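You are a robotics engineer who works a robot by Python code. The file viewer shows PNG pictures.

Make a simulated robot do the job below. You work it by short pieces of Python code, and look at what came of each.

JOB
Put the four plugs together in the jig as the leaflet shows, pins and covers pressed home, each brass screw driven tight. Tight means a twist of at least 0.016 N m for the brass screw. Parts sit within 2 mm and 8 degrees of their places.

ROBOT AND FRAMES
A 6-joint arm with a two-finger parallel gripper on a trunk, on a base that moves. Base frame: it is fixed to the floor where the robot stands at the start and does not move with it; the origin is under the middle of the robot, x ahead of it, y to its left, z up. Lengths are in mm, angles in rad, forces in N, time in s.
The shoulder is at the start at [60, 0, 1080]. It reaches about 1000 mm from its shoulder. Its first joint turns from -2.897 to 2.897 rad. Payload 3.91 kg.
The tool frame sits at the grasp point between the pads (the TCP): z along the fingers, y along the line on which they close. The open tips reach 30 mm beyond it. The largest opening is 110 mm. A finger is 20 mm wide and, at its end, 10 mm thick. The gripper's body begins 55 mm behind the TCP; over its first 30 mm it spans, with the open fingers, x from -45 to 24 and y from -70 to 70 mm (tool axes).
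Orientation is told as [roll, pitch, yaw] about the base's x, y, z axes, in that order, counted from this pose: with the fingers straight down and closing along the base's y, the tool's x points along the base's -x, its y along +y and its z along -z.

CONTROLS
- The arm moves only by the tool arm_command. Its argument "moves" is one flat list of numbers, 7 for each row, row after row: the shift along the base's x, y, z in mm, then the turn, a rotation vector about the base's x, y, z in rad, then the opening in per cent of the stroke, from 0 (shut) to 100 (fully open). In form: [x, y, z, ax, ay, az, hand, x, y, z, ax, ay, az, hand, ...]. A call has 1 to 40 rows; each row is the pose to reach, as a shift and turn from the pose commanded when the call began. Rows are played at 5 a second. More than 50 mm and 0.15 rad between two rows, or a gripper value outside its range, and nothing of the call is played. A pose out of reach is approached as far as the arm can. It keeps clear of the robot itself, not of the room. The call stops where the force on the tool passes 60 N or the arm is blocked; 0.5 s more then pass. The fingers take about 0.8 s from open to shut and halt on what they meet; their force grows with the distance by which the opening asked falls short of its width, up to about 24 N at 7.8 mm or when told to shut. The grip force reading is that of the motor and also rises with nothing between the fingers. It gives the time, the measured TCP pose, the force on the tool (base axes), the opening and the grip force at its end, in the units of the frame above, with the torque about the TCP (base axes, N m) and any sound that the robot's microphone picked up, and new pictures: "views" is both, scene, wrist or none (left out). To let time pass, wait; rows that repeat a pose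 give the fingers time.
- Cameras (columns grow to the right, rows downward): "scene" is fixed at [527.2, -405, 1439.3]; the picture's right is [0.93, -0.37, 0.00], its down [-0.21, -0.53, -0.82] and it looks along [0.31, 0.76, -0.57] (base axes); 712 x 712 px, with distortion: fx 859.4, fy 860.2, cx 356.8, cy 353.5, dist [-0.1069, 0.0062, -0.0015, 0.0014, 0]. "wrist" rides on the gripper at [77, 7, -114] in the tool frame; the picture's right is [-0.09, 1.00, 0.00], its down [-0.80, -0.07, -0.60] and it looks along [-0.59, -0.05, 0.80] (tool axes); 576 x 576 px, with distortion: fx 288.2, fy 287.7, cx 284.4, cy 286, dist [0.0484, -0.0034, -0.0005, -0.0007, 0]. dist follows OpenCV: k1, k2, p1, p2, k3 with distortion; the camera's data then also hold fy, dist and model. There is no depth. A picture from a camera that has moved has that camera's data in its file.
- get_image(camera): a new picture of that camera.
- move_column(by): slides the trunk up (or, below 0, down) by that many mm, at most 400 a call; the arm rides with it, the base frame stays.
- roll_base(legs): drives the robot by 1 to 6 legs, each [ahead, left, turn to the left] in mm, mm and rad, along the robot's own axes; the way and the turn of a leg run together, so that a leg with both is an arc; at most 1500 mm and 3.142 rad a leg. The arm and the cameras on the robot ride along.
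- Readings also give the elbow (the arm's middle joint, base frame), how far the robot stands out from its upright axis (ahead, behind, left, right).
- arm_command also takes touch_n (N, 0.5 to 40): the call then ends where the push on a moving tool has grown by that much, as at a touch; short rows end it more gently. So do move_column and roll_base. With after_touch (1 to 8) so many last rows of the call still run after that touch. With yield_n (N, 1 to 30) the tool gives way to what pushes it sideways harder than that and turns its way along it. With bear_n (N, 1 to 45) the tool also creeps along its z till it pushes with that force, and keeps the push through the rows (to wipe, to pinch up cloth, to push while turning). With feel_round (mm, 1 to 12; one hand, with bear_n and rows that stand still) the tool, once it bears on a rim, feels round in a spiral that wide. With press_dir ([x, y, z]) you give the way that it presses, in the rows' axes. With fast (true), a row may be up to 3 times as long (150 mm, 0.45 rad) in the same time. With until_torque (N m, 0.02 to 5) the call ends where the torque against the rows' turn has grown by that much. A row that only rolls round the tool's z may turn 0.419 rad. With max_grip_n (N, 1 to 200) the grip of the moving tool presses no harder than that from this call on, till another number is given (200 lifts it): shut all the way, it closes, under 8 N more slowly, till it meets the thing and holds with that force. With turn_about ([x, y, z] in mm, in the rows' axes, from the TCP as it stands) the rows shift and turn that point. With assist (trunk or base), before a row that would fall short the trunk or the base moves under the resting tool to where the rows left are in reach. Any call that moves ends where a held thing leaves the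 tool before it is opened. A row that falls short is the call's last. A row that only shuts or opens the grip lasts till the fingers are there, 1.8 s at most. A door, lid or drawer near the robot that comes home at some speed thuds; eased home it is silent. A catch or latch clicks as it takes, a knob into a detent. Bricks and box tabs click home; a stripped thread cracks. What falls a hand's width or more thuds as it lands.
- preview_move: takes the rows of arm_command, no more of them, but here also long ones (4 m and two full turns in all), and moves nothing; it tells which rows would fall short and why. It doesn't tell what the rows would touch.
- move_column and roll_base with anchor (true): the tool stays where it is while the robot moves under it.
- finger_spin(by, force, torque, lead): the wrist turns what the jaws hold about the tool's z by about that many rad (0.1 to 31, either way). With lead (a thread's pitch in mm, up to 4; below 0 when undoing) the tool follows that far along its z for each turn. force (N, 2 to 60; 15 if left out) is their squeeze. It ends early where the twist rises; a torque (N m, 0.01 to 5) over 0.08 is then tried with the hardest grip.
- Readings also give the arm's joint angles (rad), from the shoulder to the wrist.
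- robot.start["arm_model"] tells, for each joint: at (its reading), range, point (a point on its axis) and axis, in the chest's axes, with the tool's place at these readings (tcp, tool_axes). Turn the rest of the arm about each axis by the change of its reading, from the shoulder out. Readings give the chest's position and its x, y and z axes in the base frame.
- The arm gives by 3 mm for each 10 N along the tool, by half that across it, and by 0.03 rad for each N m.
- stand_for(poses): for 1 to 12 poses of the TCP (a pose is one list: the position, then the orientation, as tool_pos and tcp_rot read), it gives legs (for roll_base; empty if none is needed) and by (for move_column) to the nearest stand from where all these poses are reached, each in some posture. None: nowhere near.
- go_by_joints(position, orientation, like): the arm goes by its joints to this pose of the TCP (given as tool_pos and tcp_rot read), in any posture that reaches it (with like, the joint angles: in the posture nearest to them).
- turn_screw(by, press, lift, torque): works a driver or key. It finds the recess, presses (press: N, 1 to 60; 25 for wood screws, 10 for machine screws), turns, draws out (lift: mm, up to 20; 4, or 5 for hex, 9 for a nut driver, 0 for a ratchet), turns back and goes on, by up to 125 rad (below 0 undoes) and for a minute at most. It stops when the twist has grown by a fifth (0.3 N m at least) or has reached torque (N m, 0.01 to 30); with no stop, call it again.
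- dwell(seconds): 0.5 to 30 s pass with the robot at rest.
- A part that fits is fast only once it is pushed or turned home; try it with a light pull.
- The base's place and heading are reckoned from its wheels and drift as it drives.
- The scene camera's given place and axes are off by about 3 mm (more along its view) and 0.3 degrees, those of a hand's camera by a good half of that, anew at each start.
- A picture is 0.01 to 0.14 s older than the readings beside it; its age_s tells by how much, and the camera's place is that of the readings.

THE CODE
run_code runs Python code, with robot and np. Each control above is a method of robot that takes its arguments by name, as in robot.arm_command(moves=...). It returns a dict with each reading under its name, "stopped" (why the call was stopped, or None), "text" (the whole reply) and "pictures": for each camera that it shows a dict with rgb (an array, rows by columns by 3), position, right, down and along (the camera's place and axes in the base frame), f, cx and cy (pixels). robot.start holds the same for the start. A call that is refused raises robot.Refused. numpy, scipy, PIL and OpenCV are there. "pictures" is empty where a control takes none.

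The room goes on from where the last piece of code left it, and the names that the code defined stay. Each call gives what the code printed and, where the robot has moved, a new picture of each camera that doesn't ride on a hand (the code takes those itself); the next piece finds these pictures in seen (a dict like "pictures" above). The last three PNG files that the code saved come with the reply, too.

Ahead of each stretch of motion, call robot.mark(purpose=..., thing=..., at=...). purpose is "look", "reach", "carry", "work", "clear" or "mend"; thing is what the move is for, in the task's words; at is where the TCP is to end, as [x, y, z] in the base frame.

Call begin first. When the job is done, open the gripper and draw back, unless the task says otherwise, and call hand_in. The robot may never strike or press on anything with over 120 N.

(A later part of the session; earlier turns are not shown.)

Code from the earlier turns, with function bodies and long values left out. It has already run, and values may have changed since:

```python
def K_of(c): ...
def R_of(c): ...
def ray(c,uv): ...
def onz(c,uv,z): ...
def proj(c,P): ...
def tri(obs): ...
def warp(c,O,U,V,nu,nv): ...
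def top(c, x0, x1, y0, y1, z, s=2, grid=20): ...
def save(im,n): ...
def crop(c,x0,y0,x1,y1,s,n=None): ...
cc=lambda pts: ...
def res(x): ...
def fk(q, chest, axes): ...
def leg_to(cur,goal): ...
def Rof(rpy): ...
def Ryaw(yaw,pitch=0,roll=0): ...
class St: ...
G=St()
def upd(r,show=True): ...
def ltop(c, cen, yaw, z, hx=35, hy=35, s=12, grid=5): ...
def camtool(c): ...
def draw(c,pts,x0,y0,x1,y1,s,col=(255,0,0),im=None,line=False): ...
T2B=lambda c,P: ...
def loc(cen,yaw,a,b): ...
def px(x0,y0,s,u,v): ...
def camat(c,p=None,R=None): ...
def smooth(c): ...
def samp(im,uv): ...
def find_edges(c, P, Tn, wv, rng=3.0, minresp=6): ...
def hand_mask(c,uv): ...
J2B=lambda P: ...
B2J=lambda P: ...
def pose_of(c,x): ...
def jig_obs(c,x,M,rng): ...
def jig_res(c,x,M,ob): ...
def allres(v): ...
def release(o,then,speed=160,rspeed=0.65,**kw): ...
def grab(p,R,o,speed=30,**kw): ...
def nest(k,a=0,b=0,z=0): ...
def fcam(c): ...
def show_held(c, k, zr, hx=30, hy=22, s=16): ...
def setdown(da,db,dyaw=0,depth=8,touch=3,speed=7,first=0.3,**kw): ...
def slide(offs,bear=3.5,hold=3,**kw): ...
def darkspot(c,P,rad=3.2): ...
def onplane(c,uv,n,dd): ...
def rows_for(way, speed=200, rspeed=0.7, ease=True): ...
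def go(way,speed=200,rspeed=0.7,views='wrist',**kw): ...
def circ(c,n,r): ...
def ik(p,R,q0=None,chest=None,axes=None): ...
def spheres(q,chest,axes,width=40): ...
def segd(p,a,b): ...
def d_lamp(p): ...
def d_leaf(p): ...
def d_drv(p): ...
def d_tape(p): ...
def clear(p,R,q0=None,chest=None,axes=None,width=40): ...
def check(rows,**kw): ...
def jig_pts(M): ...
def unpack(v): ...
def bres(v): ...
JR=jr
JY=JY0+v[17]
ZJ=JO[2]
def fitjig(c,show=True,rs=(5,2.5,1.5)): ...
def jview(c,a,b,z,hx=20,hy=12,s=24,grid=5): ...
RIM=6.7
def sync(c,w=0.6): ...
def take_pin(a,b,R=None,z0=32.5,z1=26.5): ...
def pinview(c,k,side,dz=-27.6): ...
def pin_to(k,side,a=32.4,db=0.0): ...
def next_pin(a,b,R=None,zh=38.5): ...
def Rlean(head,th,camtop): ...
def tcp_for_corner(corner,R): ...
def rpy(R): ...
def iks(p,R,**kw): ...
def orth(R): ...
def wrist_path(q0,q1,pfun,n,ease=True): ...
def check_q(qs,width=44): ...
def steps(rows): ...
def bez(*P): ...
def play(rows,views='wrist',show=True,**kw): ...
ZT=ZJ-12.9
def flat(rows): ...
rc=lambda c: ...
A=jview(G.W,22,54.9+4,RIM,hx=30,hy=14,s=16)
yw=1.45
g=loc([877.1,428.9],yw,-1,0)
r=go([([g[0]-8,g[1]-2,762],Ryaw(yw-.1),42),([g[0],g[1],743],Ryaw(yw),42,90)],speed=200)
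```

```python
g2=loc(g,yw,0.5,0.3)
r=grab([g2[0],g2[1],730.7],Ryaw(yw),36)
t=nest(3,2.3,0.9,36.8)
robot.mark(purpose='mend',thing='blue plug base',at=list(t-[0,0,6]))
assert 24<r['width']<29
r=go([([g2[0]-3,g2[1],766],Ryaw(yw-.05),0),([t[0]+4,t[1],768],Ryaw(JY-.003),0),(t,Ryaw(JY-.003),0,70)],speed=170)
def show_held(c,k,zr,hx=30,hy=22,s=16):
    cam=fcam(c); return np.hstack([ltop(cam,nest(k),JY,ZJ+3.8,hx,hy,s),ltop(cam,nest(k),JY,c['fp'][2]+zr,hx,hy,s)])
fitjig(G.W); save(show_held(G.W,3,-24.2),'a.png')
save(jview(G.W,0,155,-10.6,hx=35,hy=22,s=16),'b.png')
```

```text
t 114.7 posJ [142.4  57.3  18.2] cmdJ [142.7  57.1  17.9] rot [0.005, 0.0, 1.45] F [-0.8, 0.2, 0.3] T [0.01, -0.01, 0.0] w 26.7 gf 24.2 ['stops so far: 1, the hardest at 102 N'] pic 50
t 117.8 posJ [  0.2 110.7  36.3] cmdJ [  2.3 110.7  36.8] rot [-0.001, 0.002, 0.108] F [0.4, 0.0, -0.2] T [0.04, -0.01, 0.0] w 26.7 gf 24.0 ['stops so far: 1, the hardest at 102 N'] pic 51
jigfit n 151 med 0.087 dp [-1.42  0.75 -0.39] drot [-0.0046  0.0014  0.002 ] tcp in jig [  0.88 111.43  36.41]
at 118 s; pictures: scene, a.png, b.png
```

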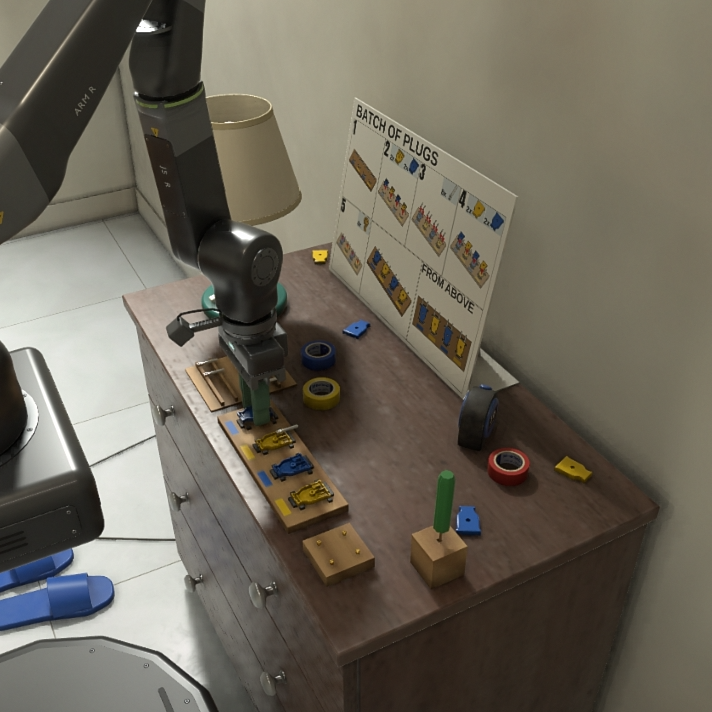

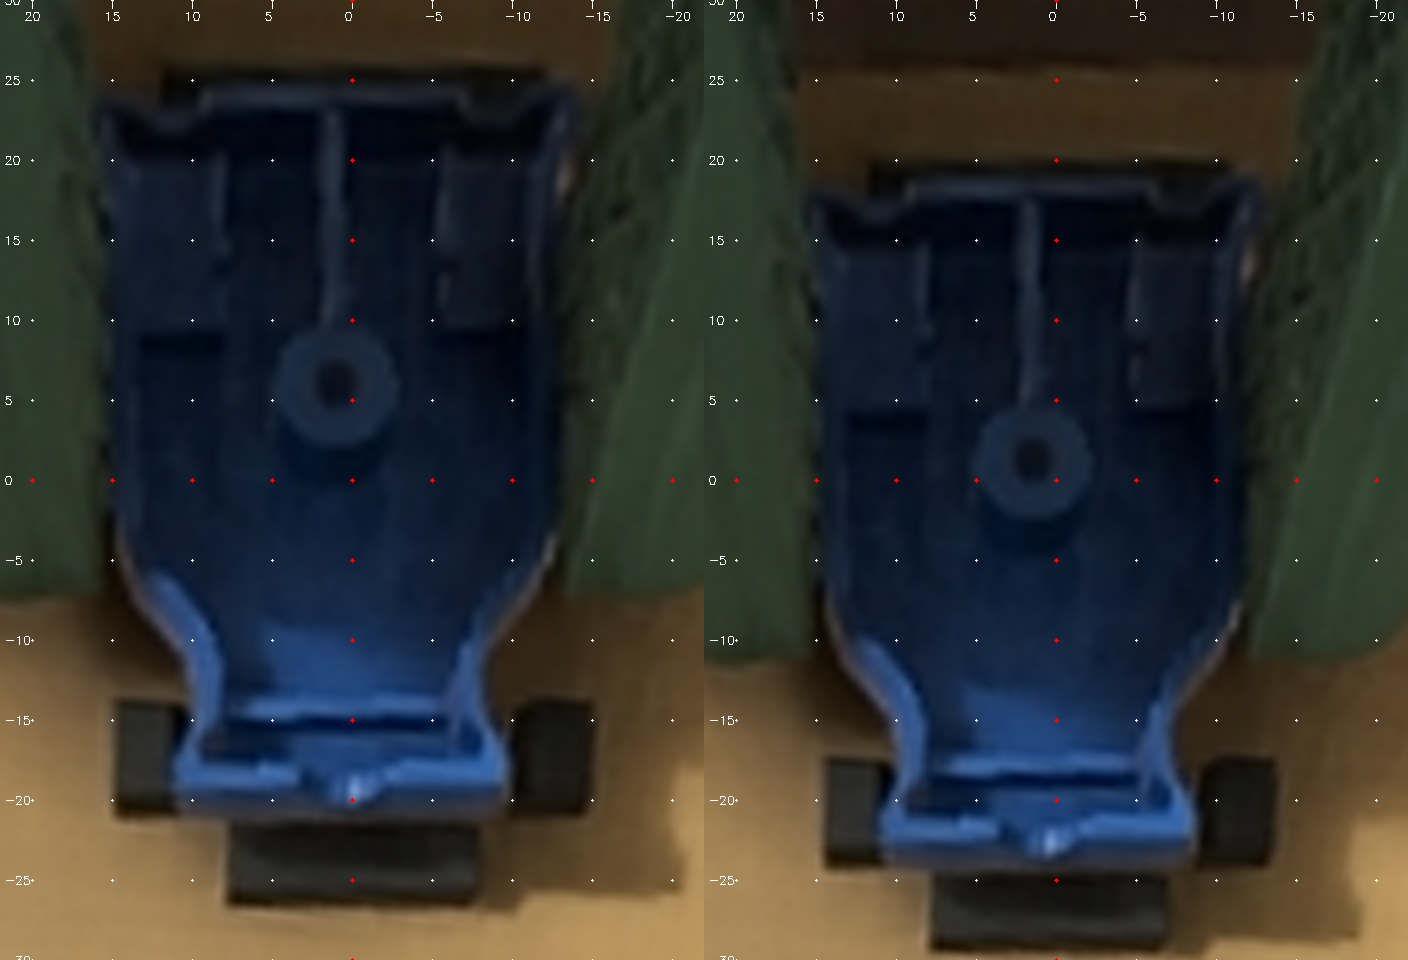

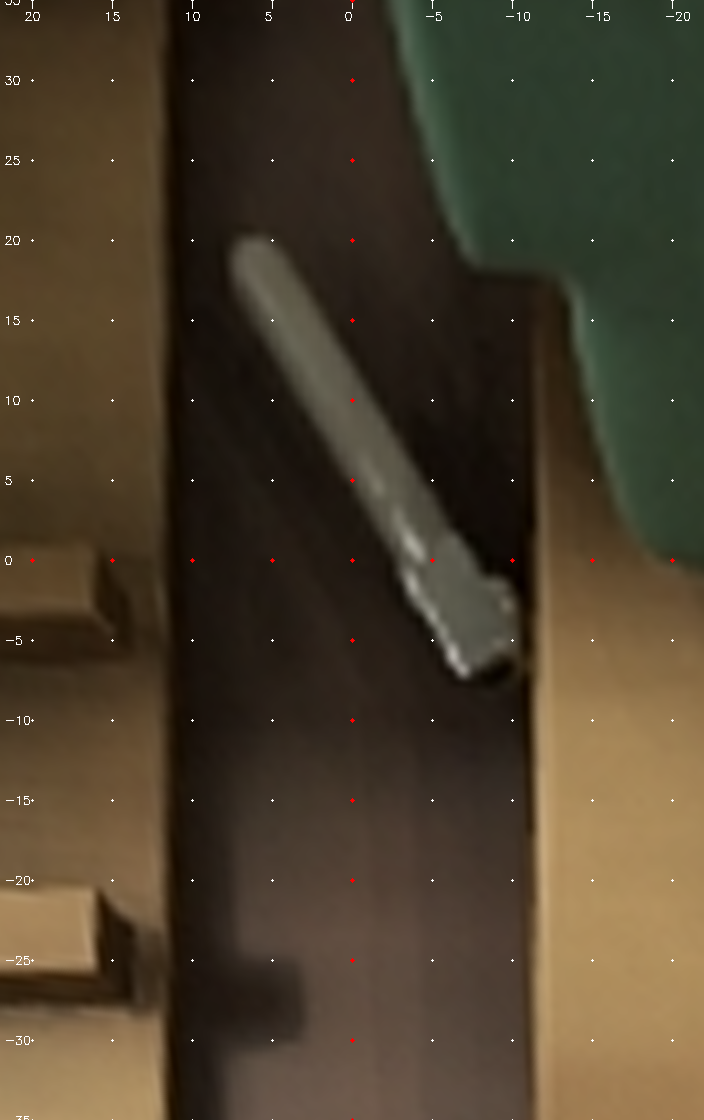

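```python
r=setdown(1.35,-0.65,dyaw=-0.012,depth=9)
save(show_held(G.W,3,-24.2),'a.png')
```

```text
t 120.2 posJ [  3.3 109.3  29.6] cmdJ [  3.7 110.   29.6] rot [-0.001, 0.004, 0.099] F [-0.3, 0.9, 0.2] T [0.01, -0.01, 0.02] w 26.7 gf 23.8 ['stops so far: 1, the hardest at 102 N', 'stopped in row 9: the force on the tool changed by as much as was aske'] pic 52
jigfit n 143 med 0.085 dp [-0.13 -0.8  -0.04] drot [-0.0065  0.0019  0.0049] tcp in jig [  3.52 109.23  29.58]
at 120 s; pictures: scene, a.png
```

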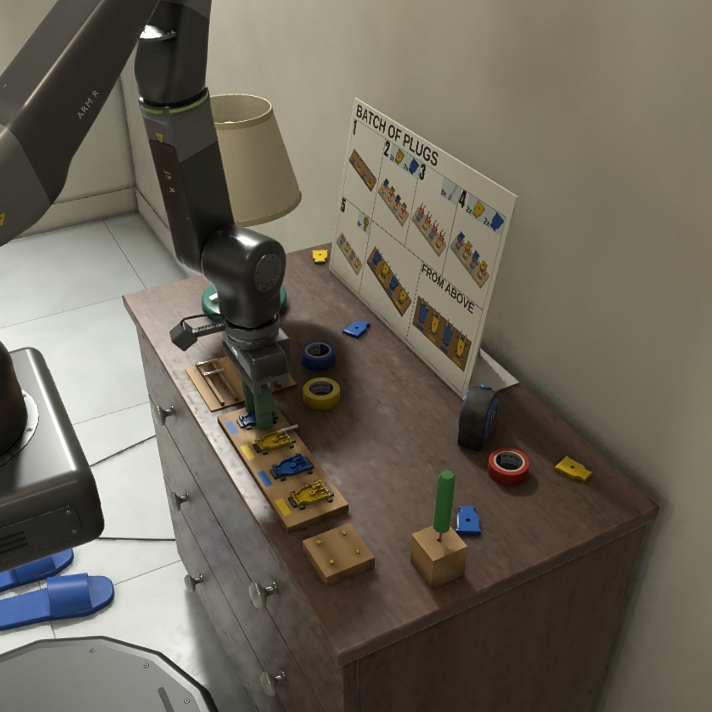

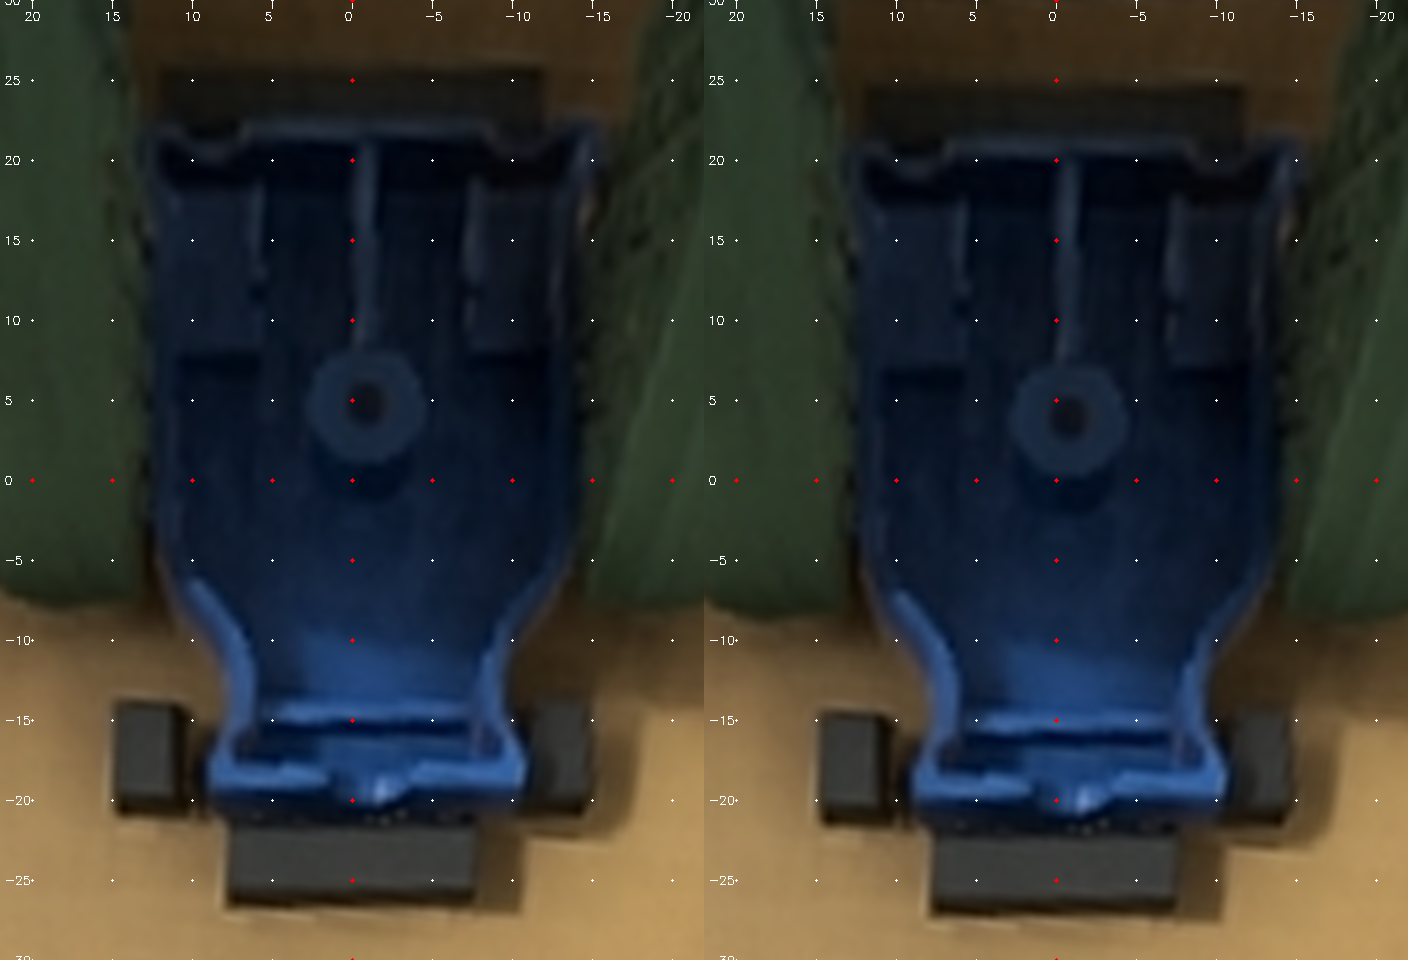

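```python
robot.mark(purpose='clear',thing='blue plug base',at=list(G.p+[0,0,18]))
r=release(38,[(G.p+[0,0,18],G.R,38)],speed=60)
fitjig(G.W); c_a=G.W
R1=Ryaw(JY+np.pi/2); t=J2B([6.6,154.6,36])
robot.mark(purpose='mend',thing='fallen pin',at=list(J2B([6.6,154.6,17.6])))
rows=rows_for([(t+[0,-3,12],Ryaw(JY+np.pi/2-.05),38),(t,R1,38,50)]);print(check(rows))
r=play(rows); fitjig(G.W)
save(np.hstack([jview(c_a,5,155,-10.6,hx=30,hy=20,s=16),jview(G.W,5,155,-10.6,hx=30,hy=20,s=16)]),'a.png')
crop(G.W,170,130,410,330,5,'b.png')
```

```text
t 121.4 posJ [  2.2 109.8  47.9] cmdJ [  3.7 110.   47.6] rot [-0.001, 0.004, 0.099] F [-0.6, -0.4, 0.5] T [-0.02, -0.01, 0.01] w 37.5 gf 0.1 ['stops so far: 1, the hardest at 102 N'] pic 53
jigfit n 166 med 0.091 dp [-1.38 -0.51 -0.65] drot [-0.0023  0.003   0.0061] tcp in jig [  2.27 109.52  46.97]
{'lamp': (109, 'forearm', 13), 'leaflet': (227, 'body', 8), 'driver': (263, 'body', 0), 'tape': (204, 'body', 2)}
t 124.4 posJ [  6.5 154.2  36. ] cmdJ [  6.6 154.6  36. ] rot [0.007, 0.005, 1.681] F [-0.3, 0.4, -0.3] T [-0.01, -0.01, 0.01] w 37.5 gf 0.1 ['stops so far: 1, the hardest at 102 N'] pic 54
jigfit n 77 med 0.123 dp [-0.44 -0.68  0.7 ] drot [-0.0044  0.0086  0.0023] tcp in jig [  6.16 153.92  36.7 ]
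at 124 s; pictures: scene, a.png, b.png
```

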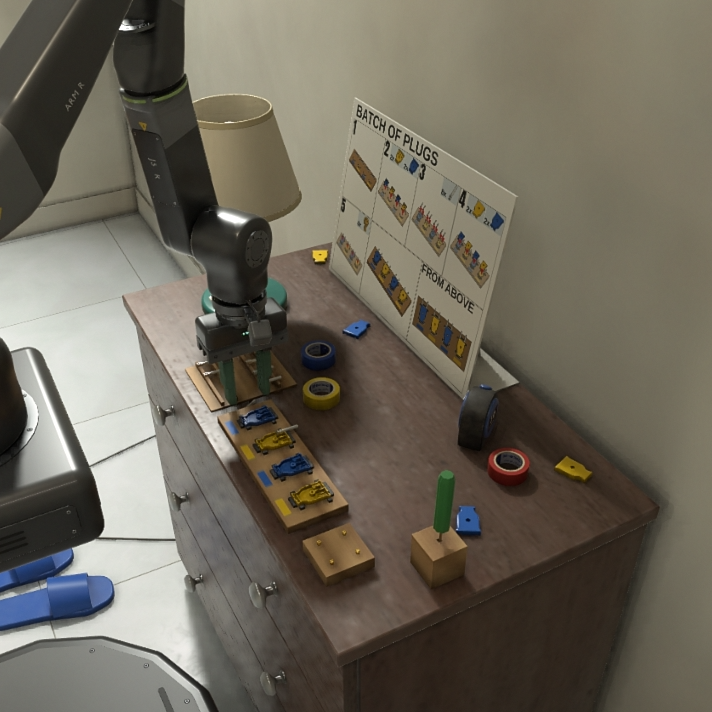

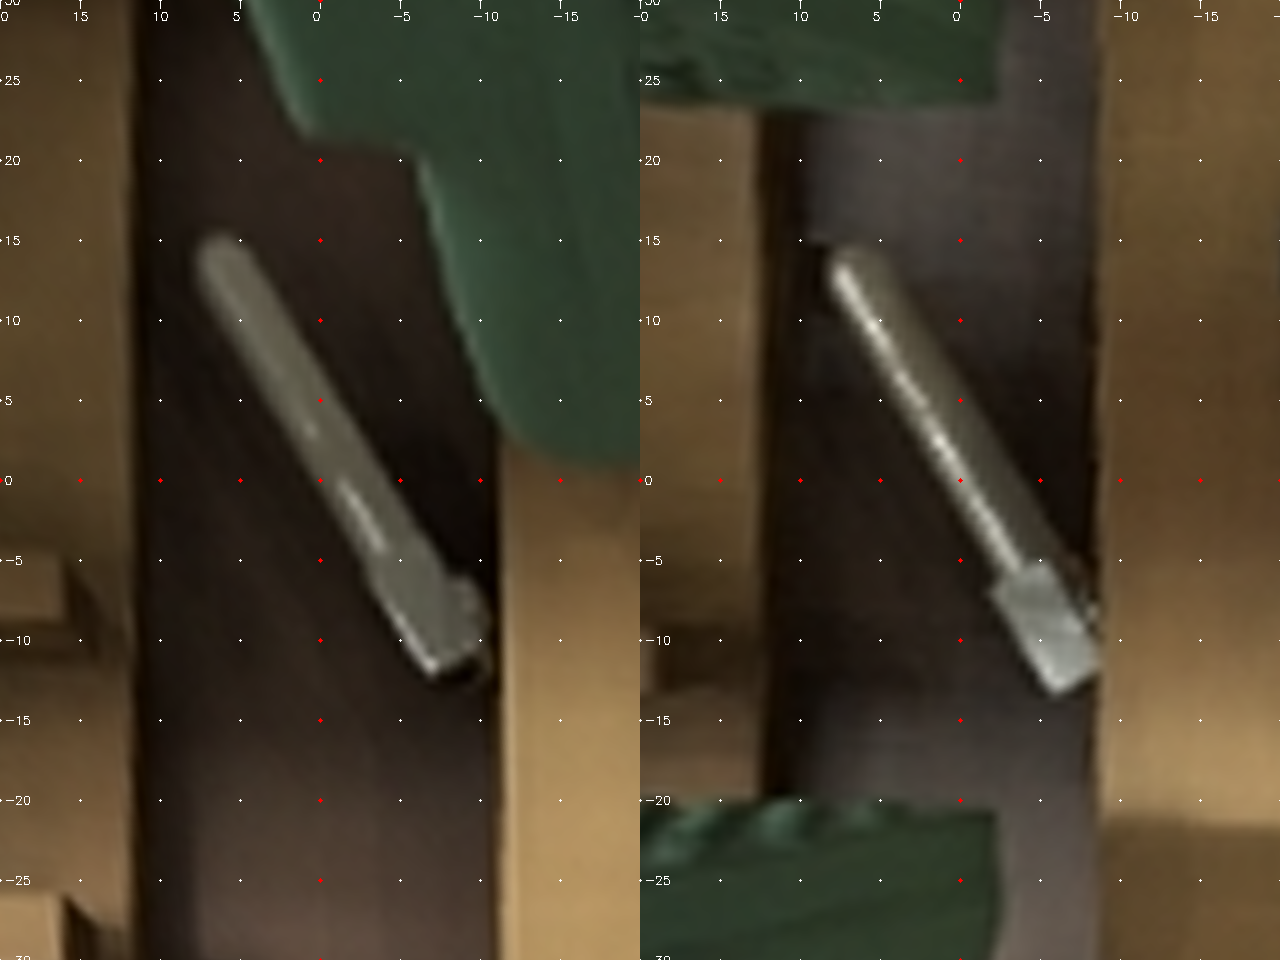

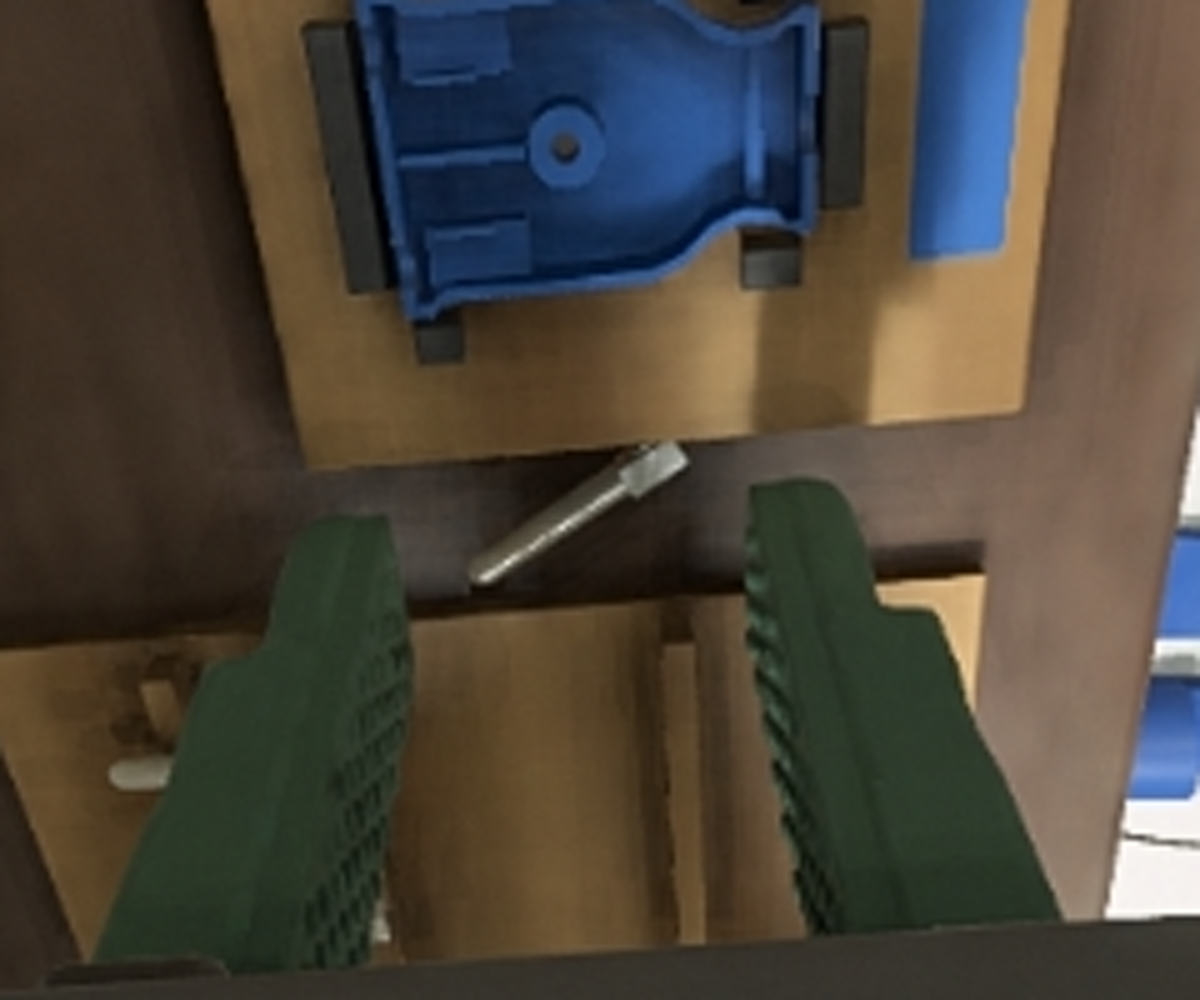

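```python
p=G.p+JR@np.array([0,-0.3,0])
rows=[(p-[0,0,dz],R1,38) for dz in(3,6,9,12,14.5,16.5,18,19.5,21,22.5)]
rows+=[(rows[-1][0]+[0,0,.4],R1,38),(rows[-1][0]+[0,0,.4],R1,0)]
r=play(rows,touch_n=2.5,after_touch=2,max_grip_n=9)
fitjig(G.W)
crop(G.W,200,150,380,300,7,'b.png')
```

```text
t 129.6 posJ [  5.9 153.4  16.9] cmdJ [  6.6 154.3  16.9] rot [0.008, 0.004, 1.674] F [-2.5, -1.6, -0.4] T [-0.07, 0.09, -0.16] w 21.7 gf 7.5 ['a touch in row 9; it went on from row 11', 'stops so far: 1, the hardest at 102 N'] pic 55
jigfit n 75 med 0.11 dp [-1.47 -1.61  1.47] drot [-0.0056  0.0091 -0.0031] tcp in jig [  5.13 152.69  18.39]
at 130 s; pictures: scene, b.png
```

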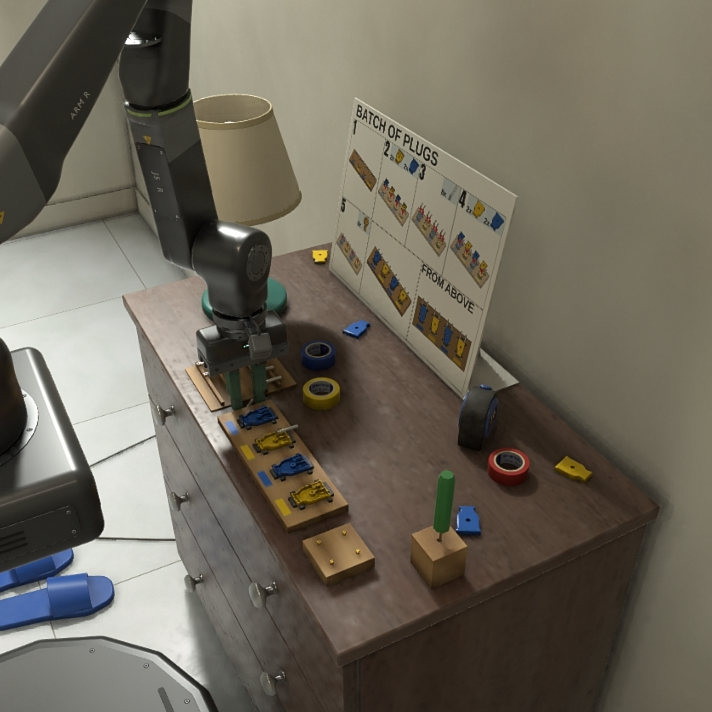

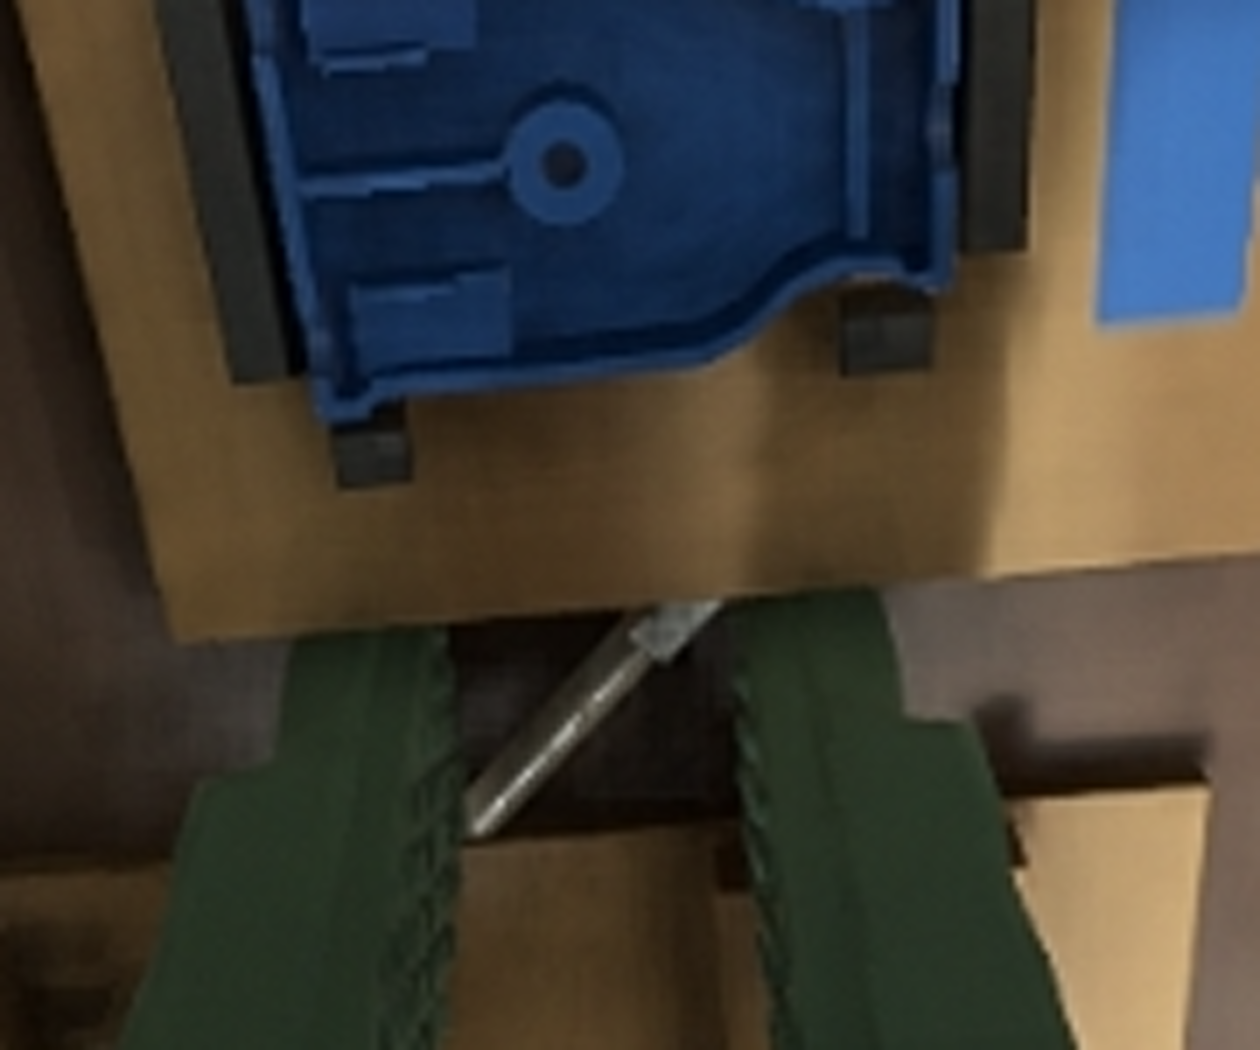

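```python
r=play([(G.p.copy(),G.R,28)],max_grip_n=200)
fitjig(G.W)
save(np.hstack([jview(G.W,5,160,-10.6,hx=45,hy=25,s=13),jview(G.pics[54],5,160,-10.6,hx=45,hy=25,s=13)]),'a.png')
```

```text
t 130.4 posJ [  5.5 154.2  17.4] cmdJ [  6.6 154.3  16.9] rot [0.0, 0.009, 1.683] F [0.6, -0.2, 0.0] T [0.0, 0.0, 0.0] w 27.5 gf 0.0 ['mean force: [-1.25, -1.82, 0.75]', 'stops so far: 1, the hardest at 102 N'] pic 56
jigfit n 72 med 0.124 dp [-0.46  0.2   0.9 ] drot [-0.0102  0.0015  0.0034] tcp in jig [  6.14 154.5   17.81]
at 130 s; pictures: scene, a.png
```

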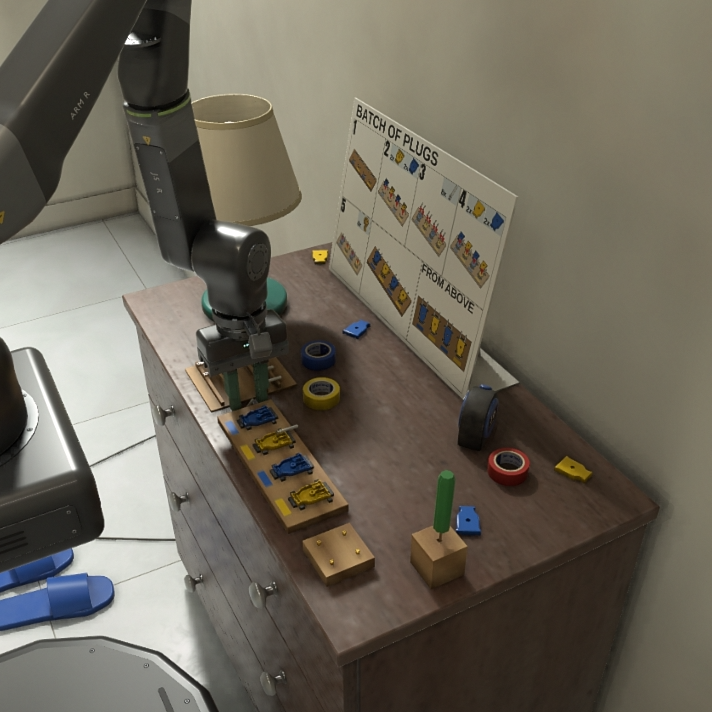

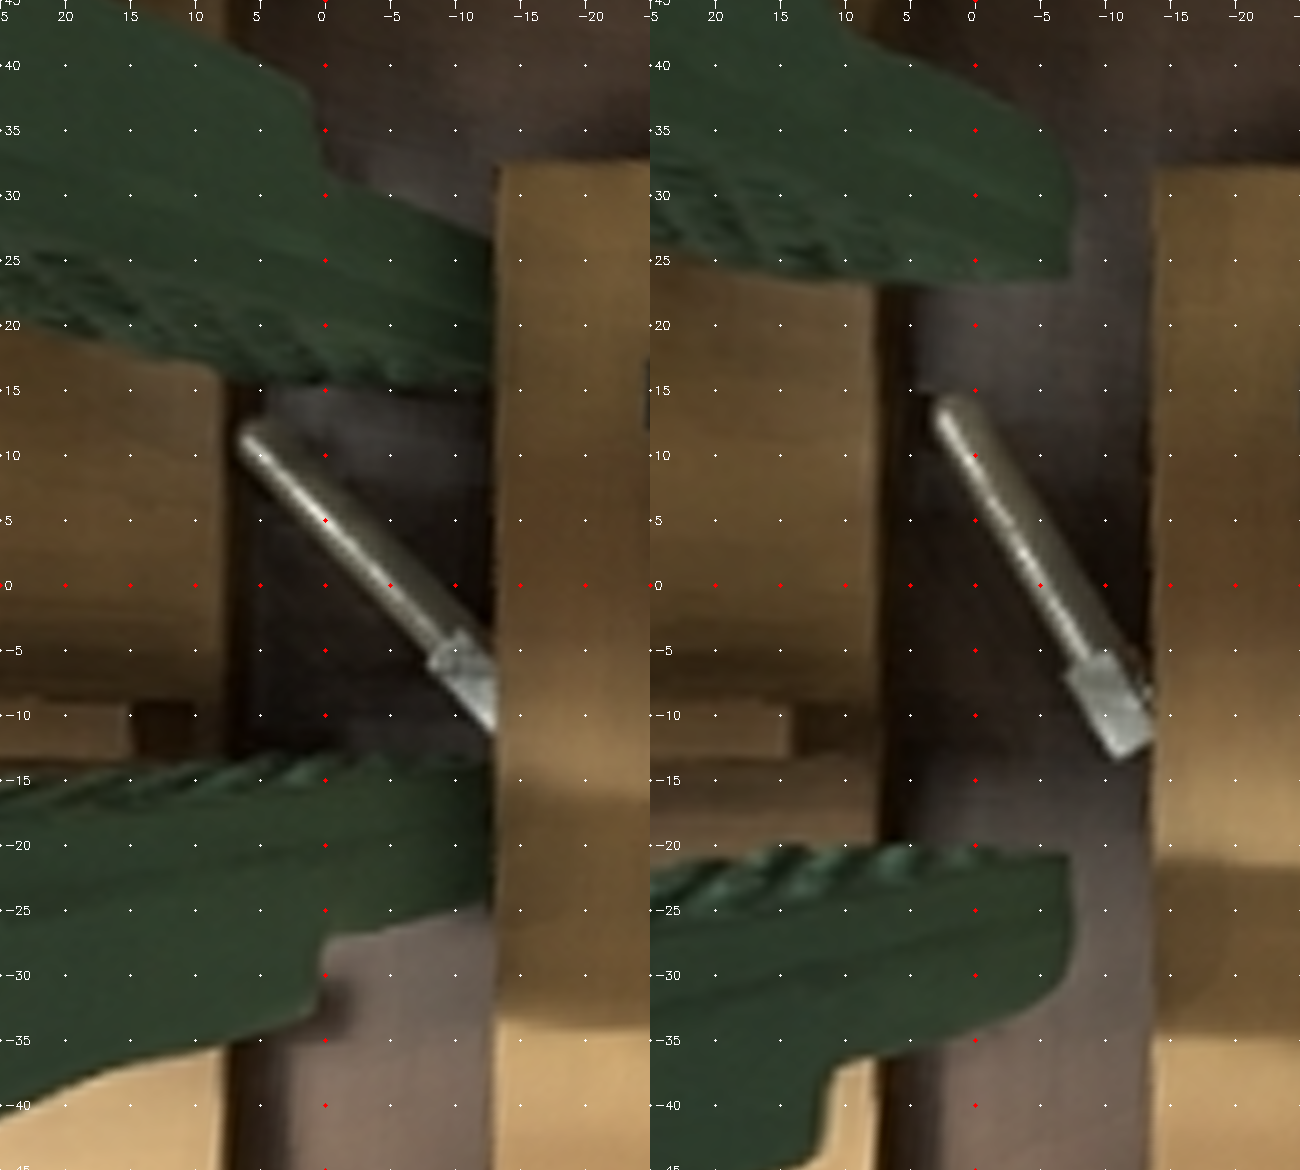

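```python
print(B2J(onz(rc(G.pics[38]),px(0,0,2.5,1062,570),ZT)),B2J(onz(rc(G.pics[38]),px(0,0,2.5,1067,466),ZT+19)))
p0=G.p+[0,0,.5]; t=p0+JR@np.array([47.5,0,0])
robot.mark(purpose='mend',thing='fallen pin',at=list(t))
r=go([(p0+JR@np.array([1.5,0,0]),G.R,28),(t,G.R,28)],speed=20,touch_n=3)
fitjig(G.W)
save(jview(G.W,55,150,-10.6,hx=40,hy=35,s=13),'a.png')
```

```text
[ 84.43497946 106.06398072 -12.9       ] [101.05657433 120.65581915   6.1       ]
t 133.4 posJ [ 52.7 154.7  17.7] cmdJ [ 54.1 154.3  17.4] rot [0.0, 0.009, 1.683] F [-0.7, -0.2, 0.0] T [-0.01, 0.0, 0.0] w 27.5 gf 0.0 ['stops so far: 1, the hardest at 102 N'] pic 57
jigfit n 76 med 0.427 dp [-1.81  0.16  1.72] drot [-0.0128  0.0013  0.0047] tcp in jig [ 52.29 154.46  19.14]
at 134 s; pictures: scene, a.png
```

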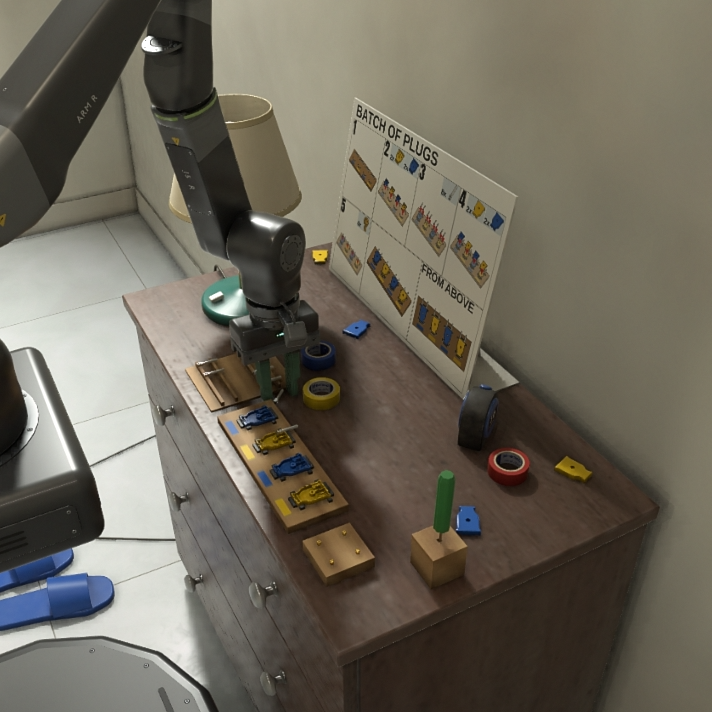

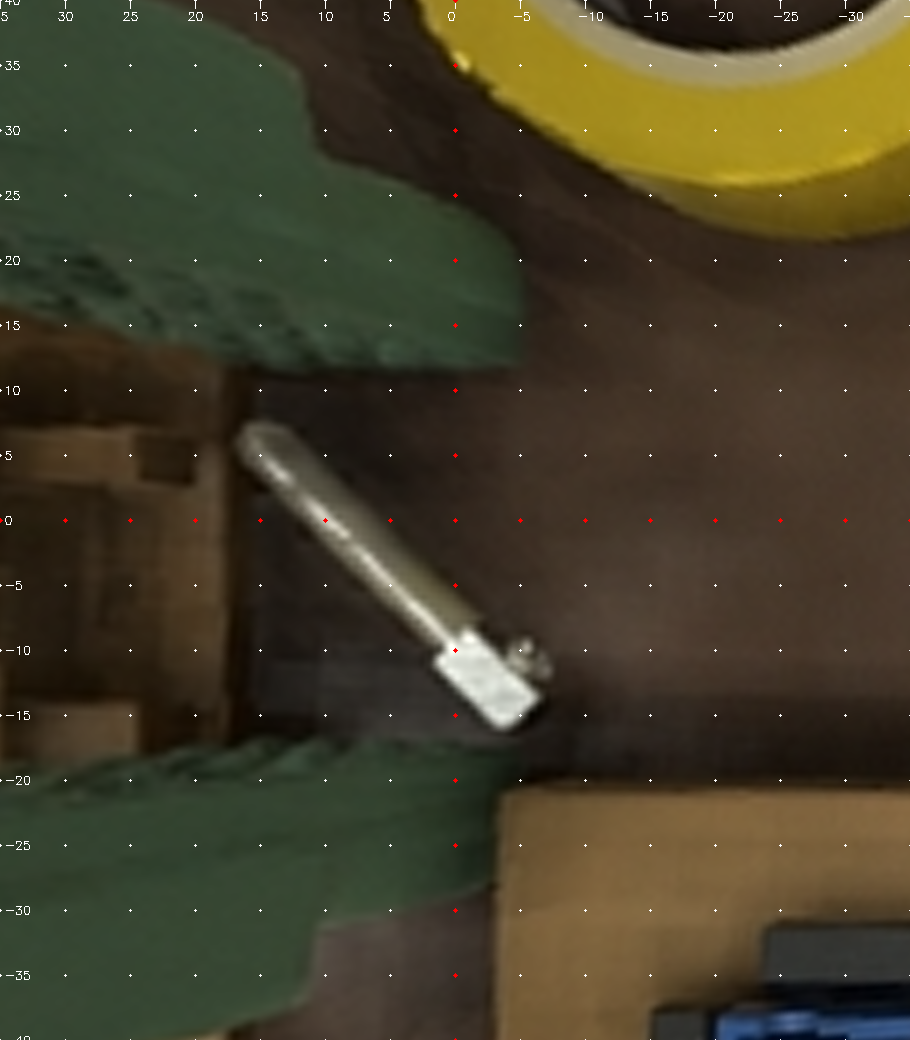

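```python
p=G.p+JR@np.array([0.8,-0.3,-0.6])
r=play([(p,G.R,28),(p,G.R,18),(p,G.R,10),(p,G.R,0),(p,G.R,0)],max_grip_n=12)
fitjig(G.W)
save(jview(G.W,55,150,-10.6,hx=30,hy=30,s=15),'a.png')
```

```text
t 136.2 posJ [ 54.4 154.3  17.5] cmdJ [ 54.9 154.   16.8] rot [0.003, 0.001, 1.684] F [-1.7, 0.2, 2.1] T [0.05, 0.09, 0.01] w 2.8 gf 12.6 ['mean force: [-0.76, 0.3, 2.53]', 'stops so far: 1, the hardest at 102 N'] pic 58
jigfit n 77 med 0.354 dp [-1.1  -0.71  1.2 ] drot [-0.002   0.0026  0.004 ] tcp in jig [ 53.8  153.29  18.01]
at 136 s; pictures: scene, a.png
```

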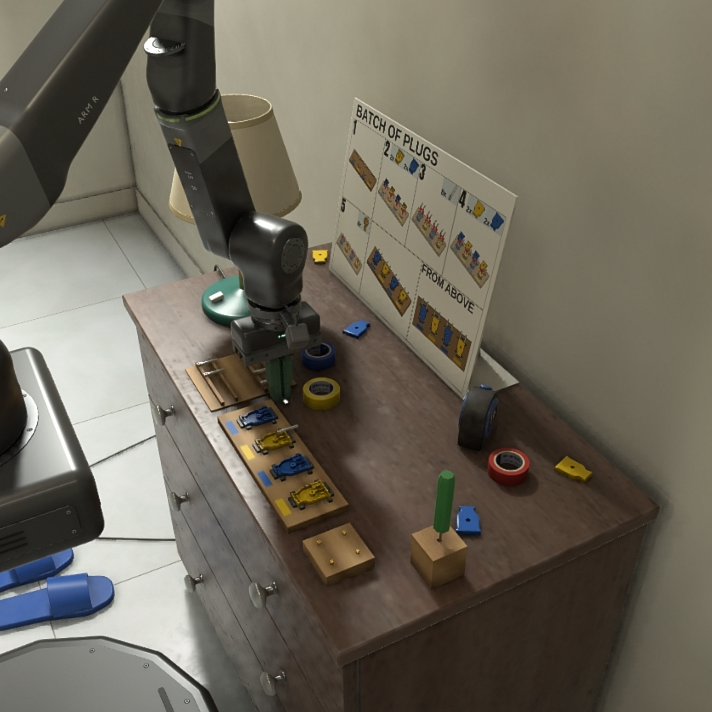

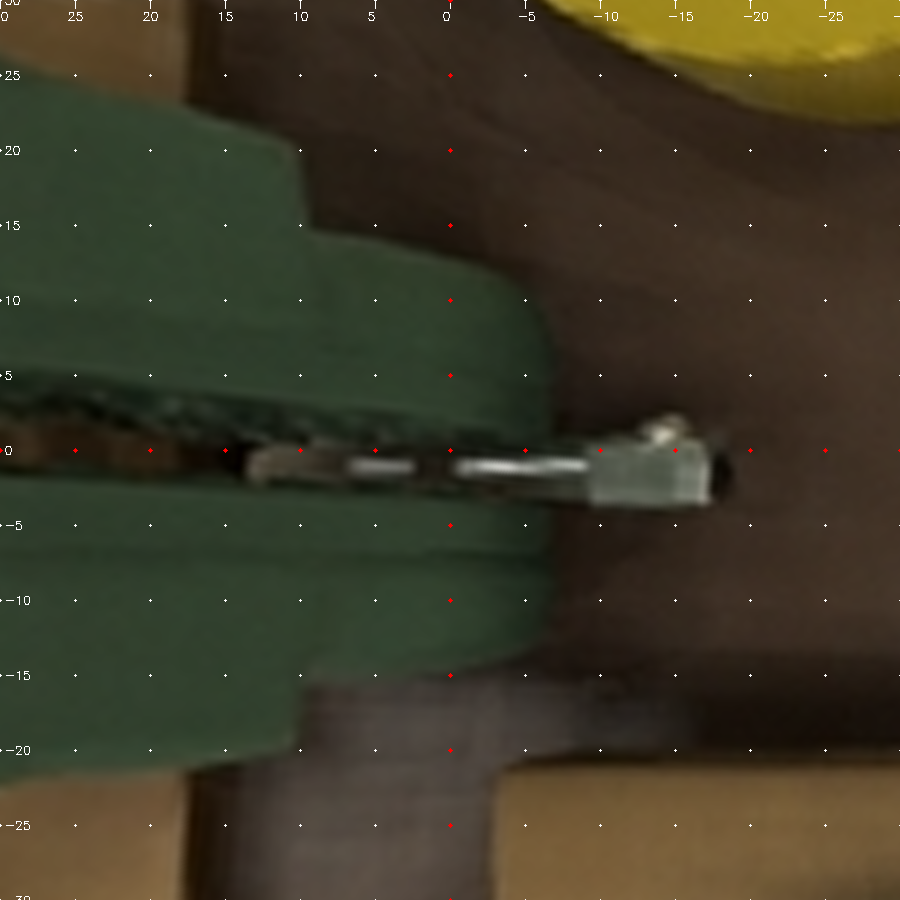

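```python
G.p[2]=ZJ+17.3
pc=np.array([875,300,ZT+2.6])
Rl=Ryaw(JY+np.pi/2,np.radians(65)); pinT=np.array([-5.5,0,27.4]); pl=pc+[0,0,2.6]-Rl@pinT
print([s.round(2) for s in iks(pl,Rl)], clear(pl,Rl,[-.3,1.3,0,1.4,-1.2,1.2,0])[0], robot.stand_for(poses=[list(pl)+rpy(Rl)])['text'])
t=np.r_[loc(pc,JY,5.6,0),ZT+34]
robot.mark(purpose='mend',thing='fallen pin',at=list(t-[0,0,4]))
r=go([(G.p+[0,0,38],G.R,0,70),(t+[-3,6,26],Ryaw(JY+.1),0),(t,Ryaw(JY),0,60)],speed=150)
rows=[(t-[0,0,dz],G.R,0) for dz in np.arange(1.2,7.3,1.2)]
rows+=[(rows[-1][0],G.R,0),(rows[-1][0],G.R,14)]
r=play(rows,touch_n=2,after_touch=2)
R2=Ryaw(JY+np.pi/2); t2=np.r_[loc(pc,JY,0,-5.5),ZT+40]
r=go([(G.p+[0,0,11],G.R,14,50),(t2,R2,44)])
c=G.W; save(ltop(rc(c),c['tp'],JY,ZT+2.6,hx=30,hy=25,s=16),'a.png')
```

```text
[array([-0.19,  1.46,  0.  ,  1.19,  1.95, -1.28,  2.64]), array([-0.28,  1.5 ,  0.  ,  1.48, -1.21,  1.19, -0.17])] {'lamp': (134, 'forearm'), 'leaflet': (96, 'body'), 'driver': (124, 'finger'), 'tape': (36, 'body')} legs: []
by: 0.0
t 140.0 posJ [130.9 -71.   20.4] cmdJ [132.8 -70.4  21.1] rot [-0.002, -0.001, 0.111] F [0.0, -0.4, -0.8] T [-0.01, -0.01, 0.04] w 2.8 gf 13.0 ['stops so far: 1, the hardest at 102 N'] pic 59
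t 142.5 posJ [131.7 -70.2  17.5] cmdJ [132.8 -70.4  17.5] rot [-0.001, 0.0, 0.112] F [0.1, -0.4, -0.1] T [-0.01, -0.04, 0.04] w 13.8 gf 0.1 ['a touch in row 6; it went on from row 7', 'stops so far: 1, the hardest at 102 N'] pic 60
t 145.8 posJ [126.3 -75.8  26.7] cmdJ [127.2 -75.9  27.1] rot [0.004, 0.006, 1.681] F [-0.1, 0.1, 0.2] T [-0.01, 0.01, -0.01] w 44.2 gf 0.0 ['stops so far: 1, the hardest at 102 N'] pic 61
at 146 s; pictures: scene, a.png
```

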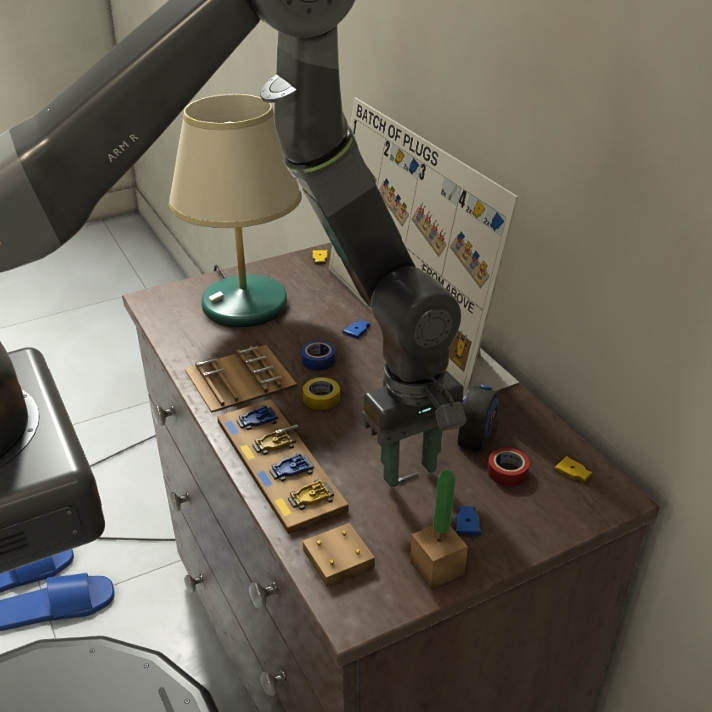

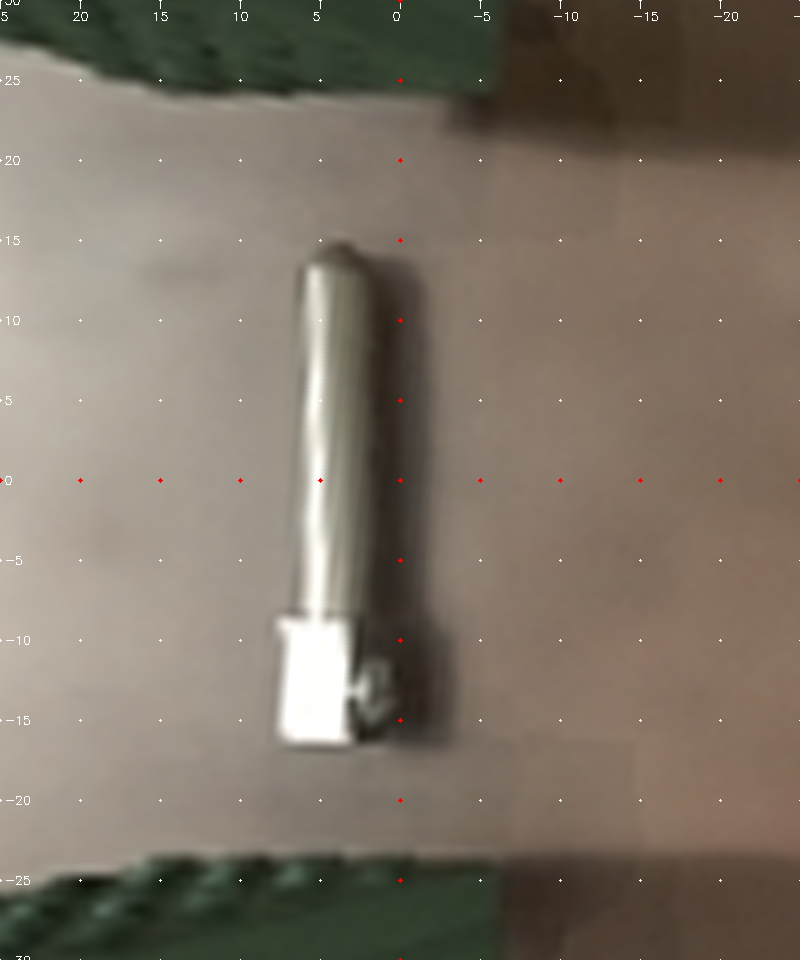

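```python
R2=Ryaw(JY+np.pi/2-0.015); p=G.p+JR@np.array([-0.9,-1.3,0])
rows=[(p-[0,0,dz],R2,38) for dz in(3,6,7.5,9,10.5,12)]
rows+=[(rows[-1][0]+[0,0,.2],R2,38),(rows[-1][0]+[0,0,.2],R2,0)]
r=play(rows,touch_n=2,after_touch=2,max_grip_n=7)
ct=camat(G.W,np.zeros(3),Ryaw(np.pi/2))
save(ltop(ct,[0,0],0,-27.6,hx=25,hy=18,s=18),'a.png')
```

```text
t 148.7 posJ [125.6 -78.6  17.9] cmdJ [126.3 -77.2  17.9] rot [0.001, 0.002, 1.665] F [0.9, -0.6, 2.7] T [0.0, -0.08, -0.01] w 31.0 gf 6.5 ['a touch in row 7; it went on from row 8', 'stops so far: 1, the hardest at 102 N'] pic 62
at 149 s; pictures: scene, a.png
```

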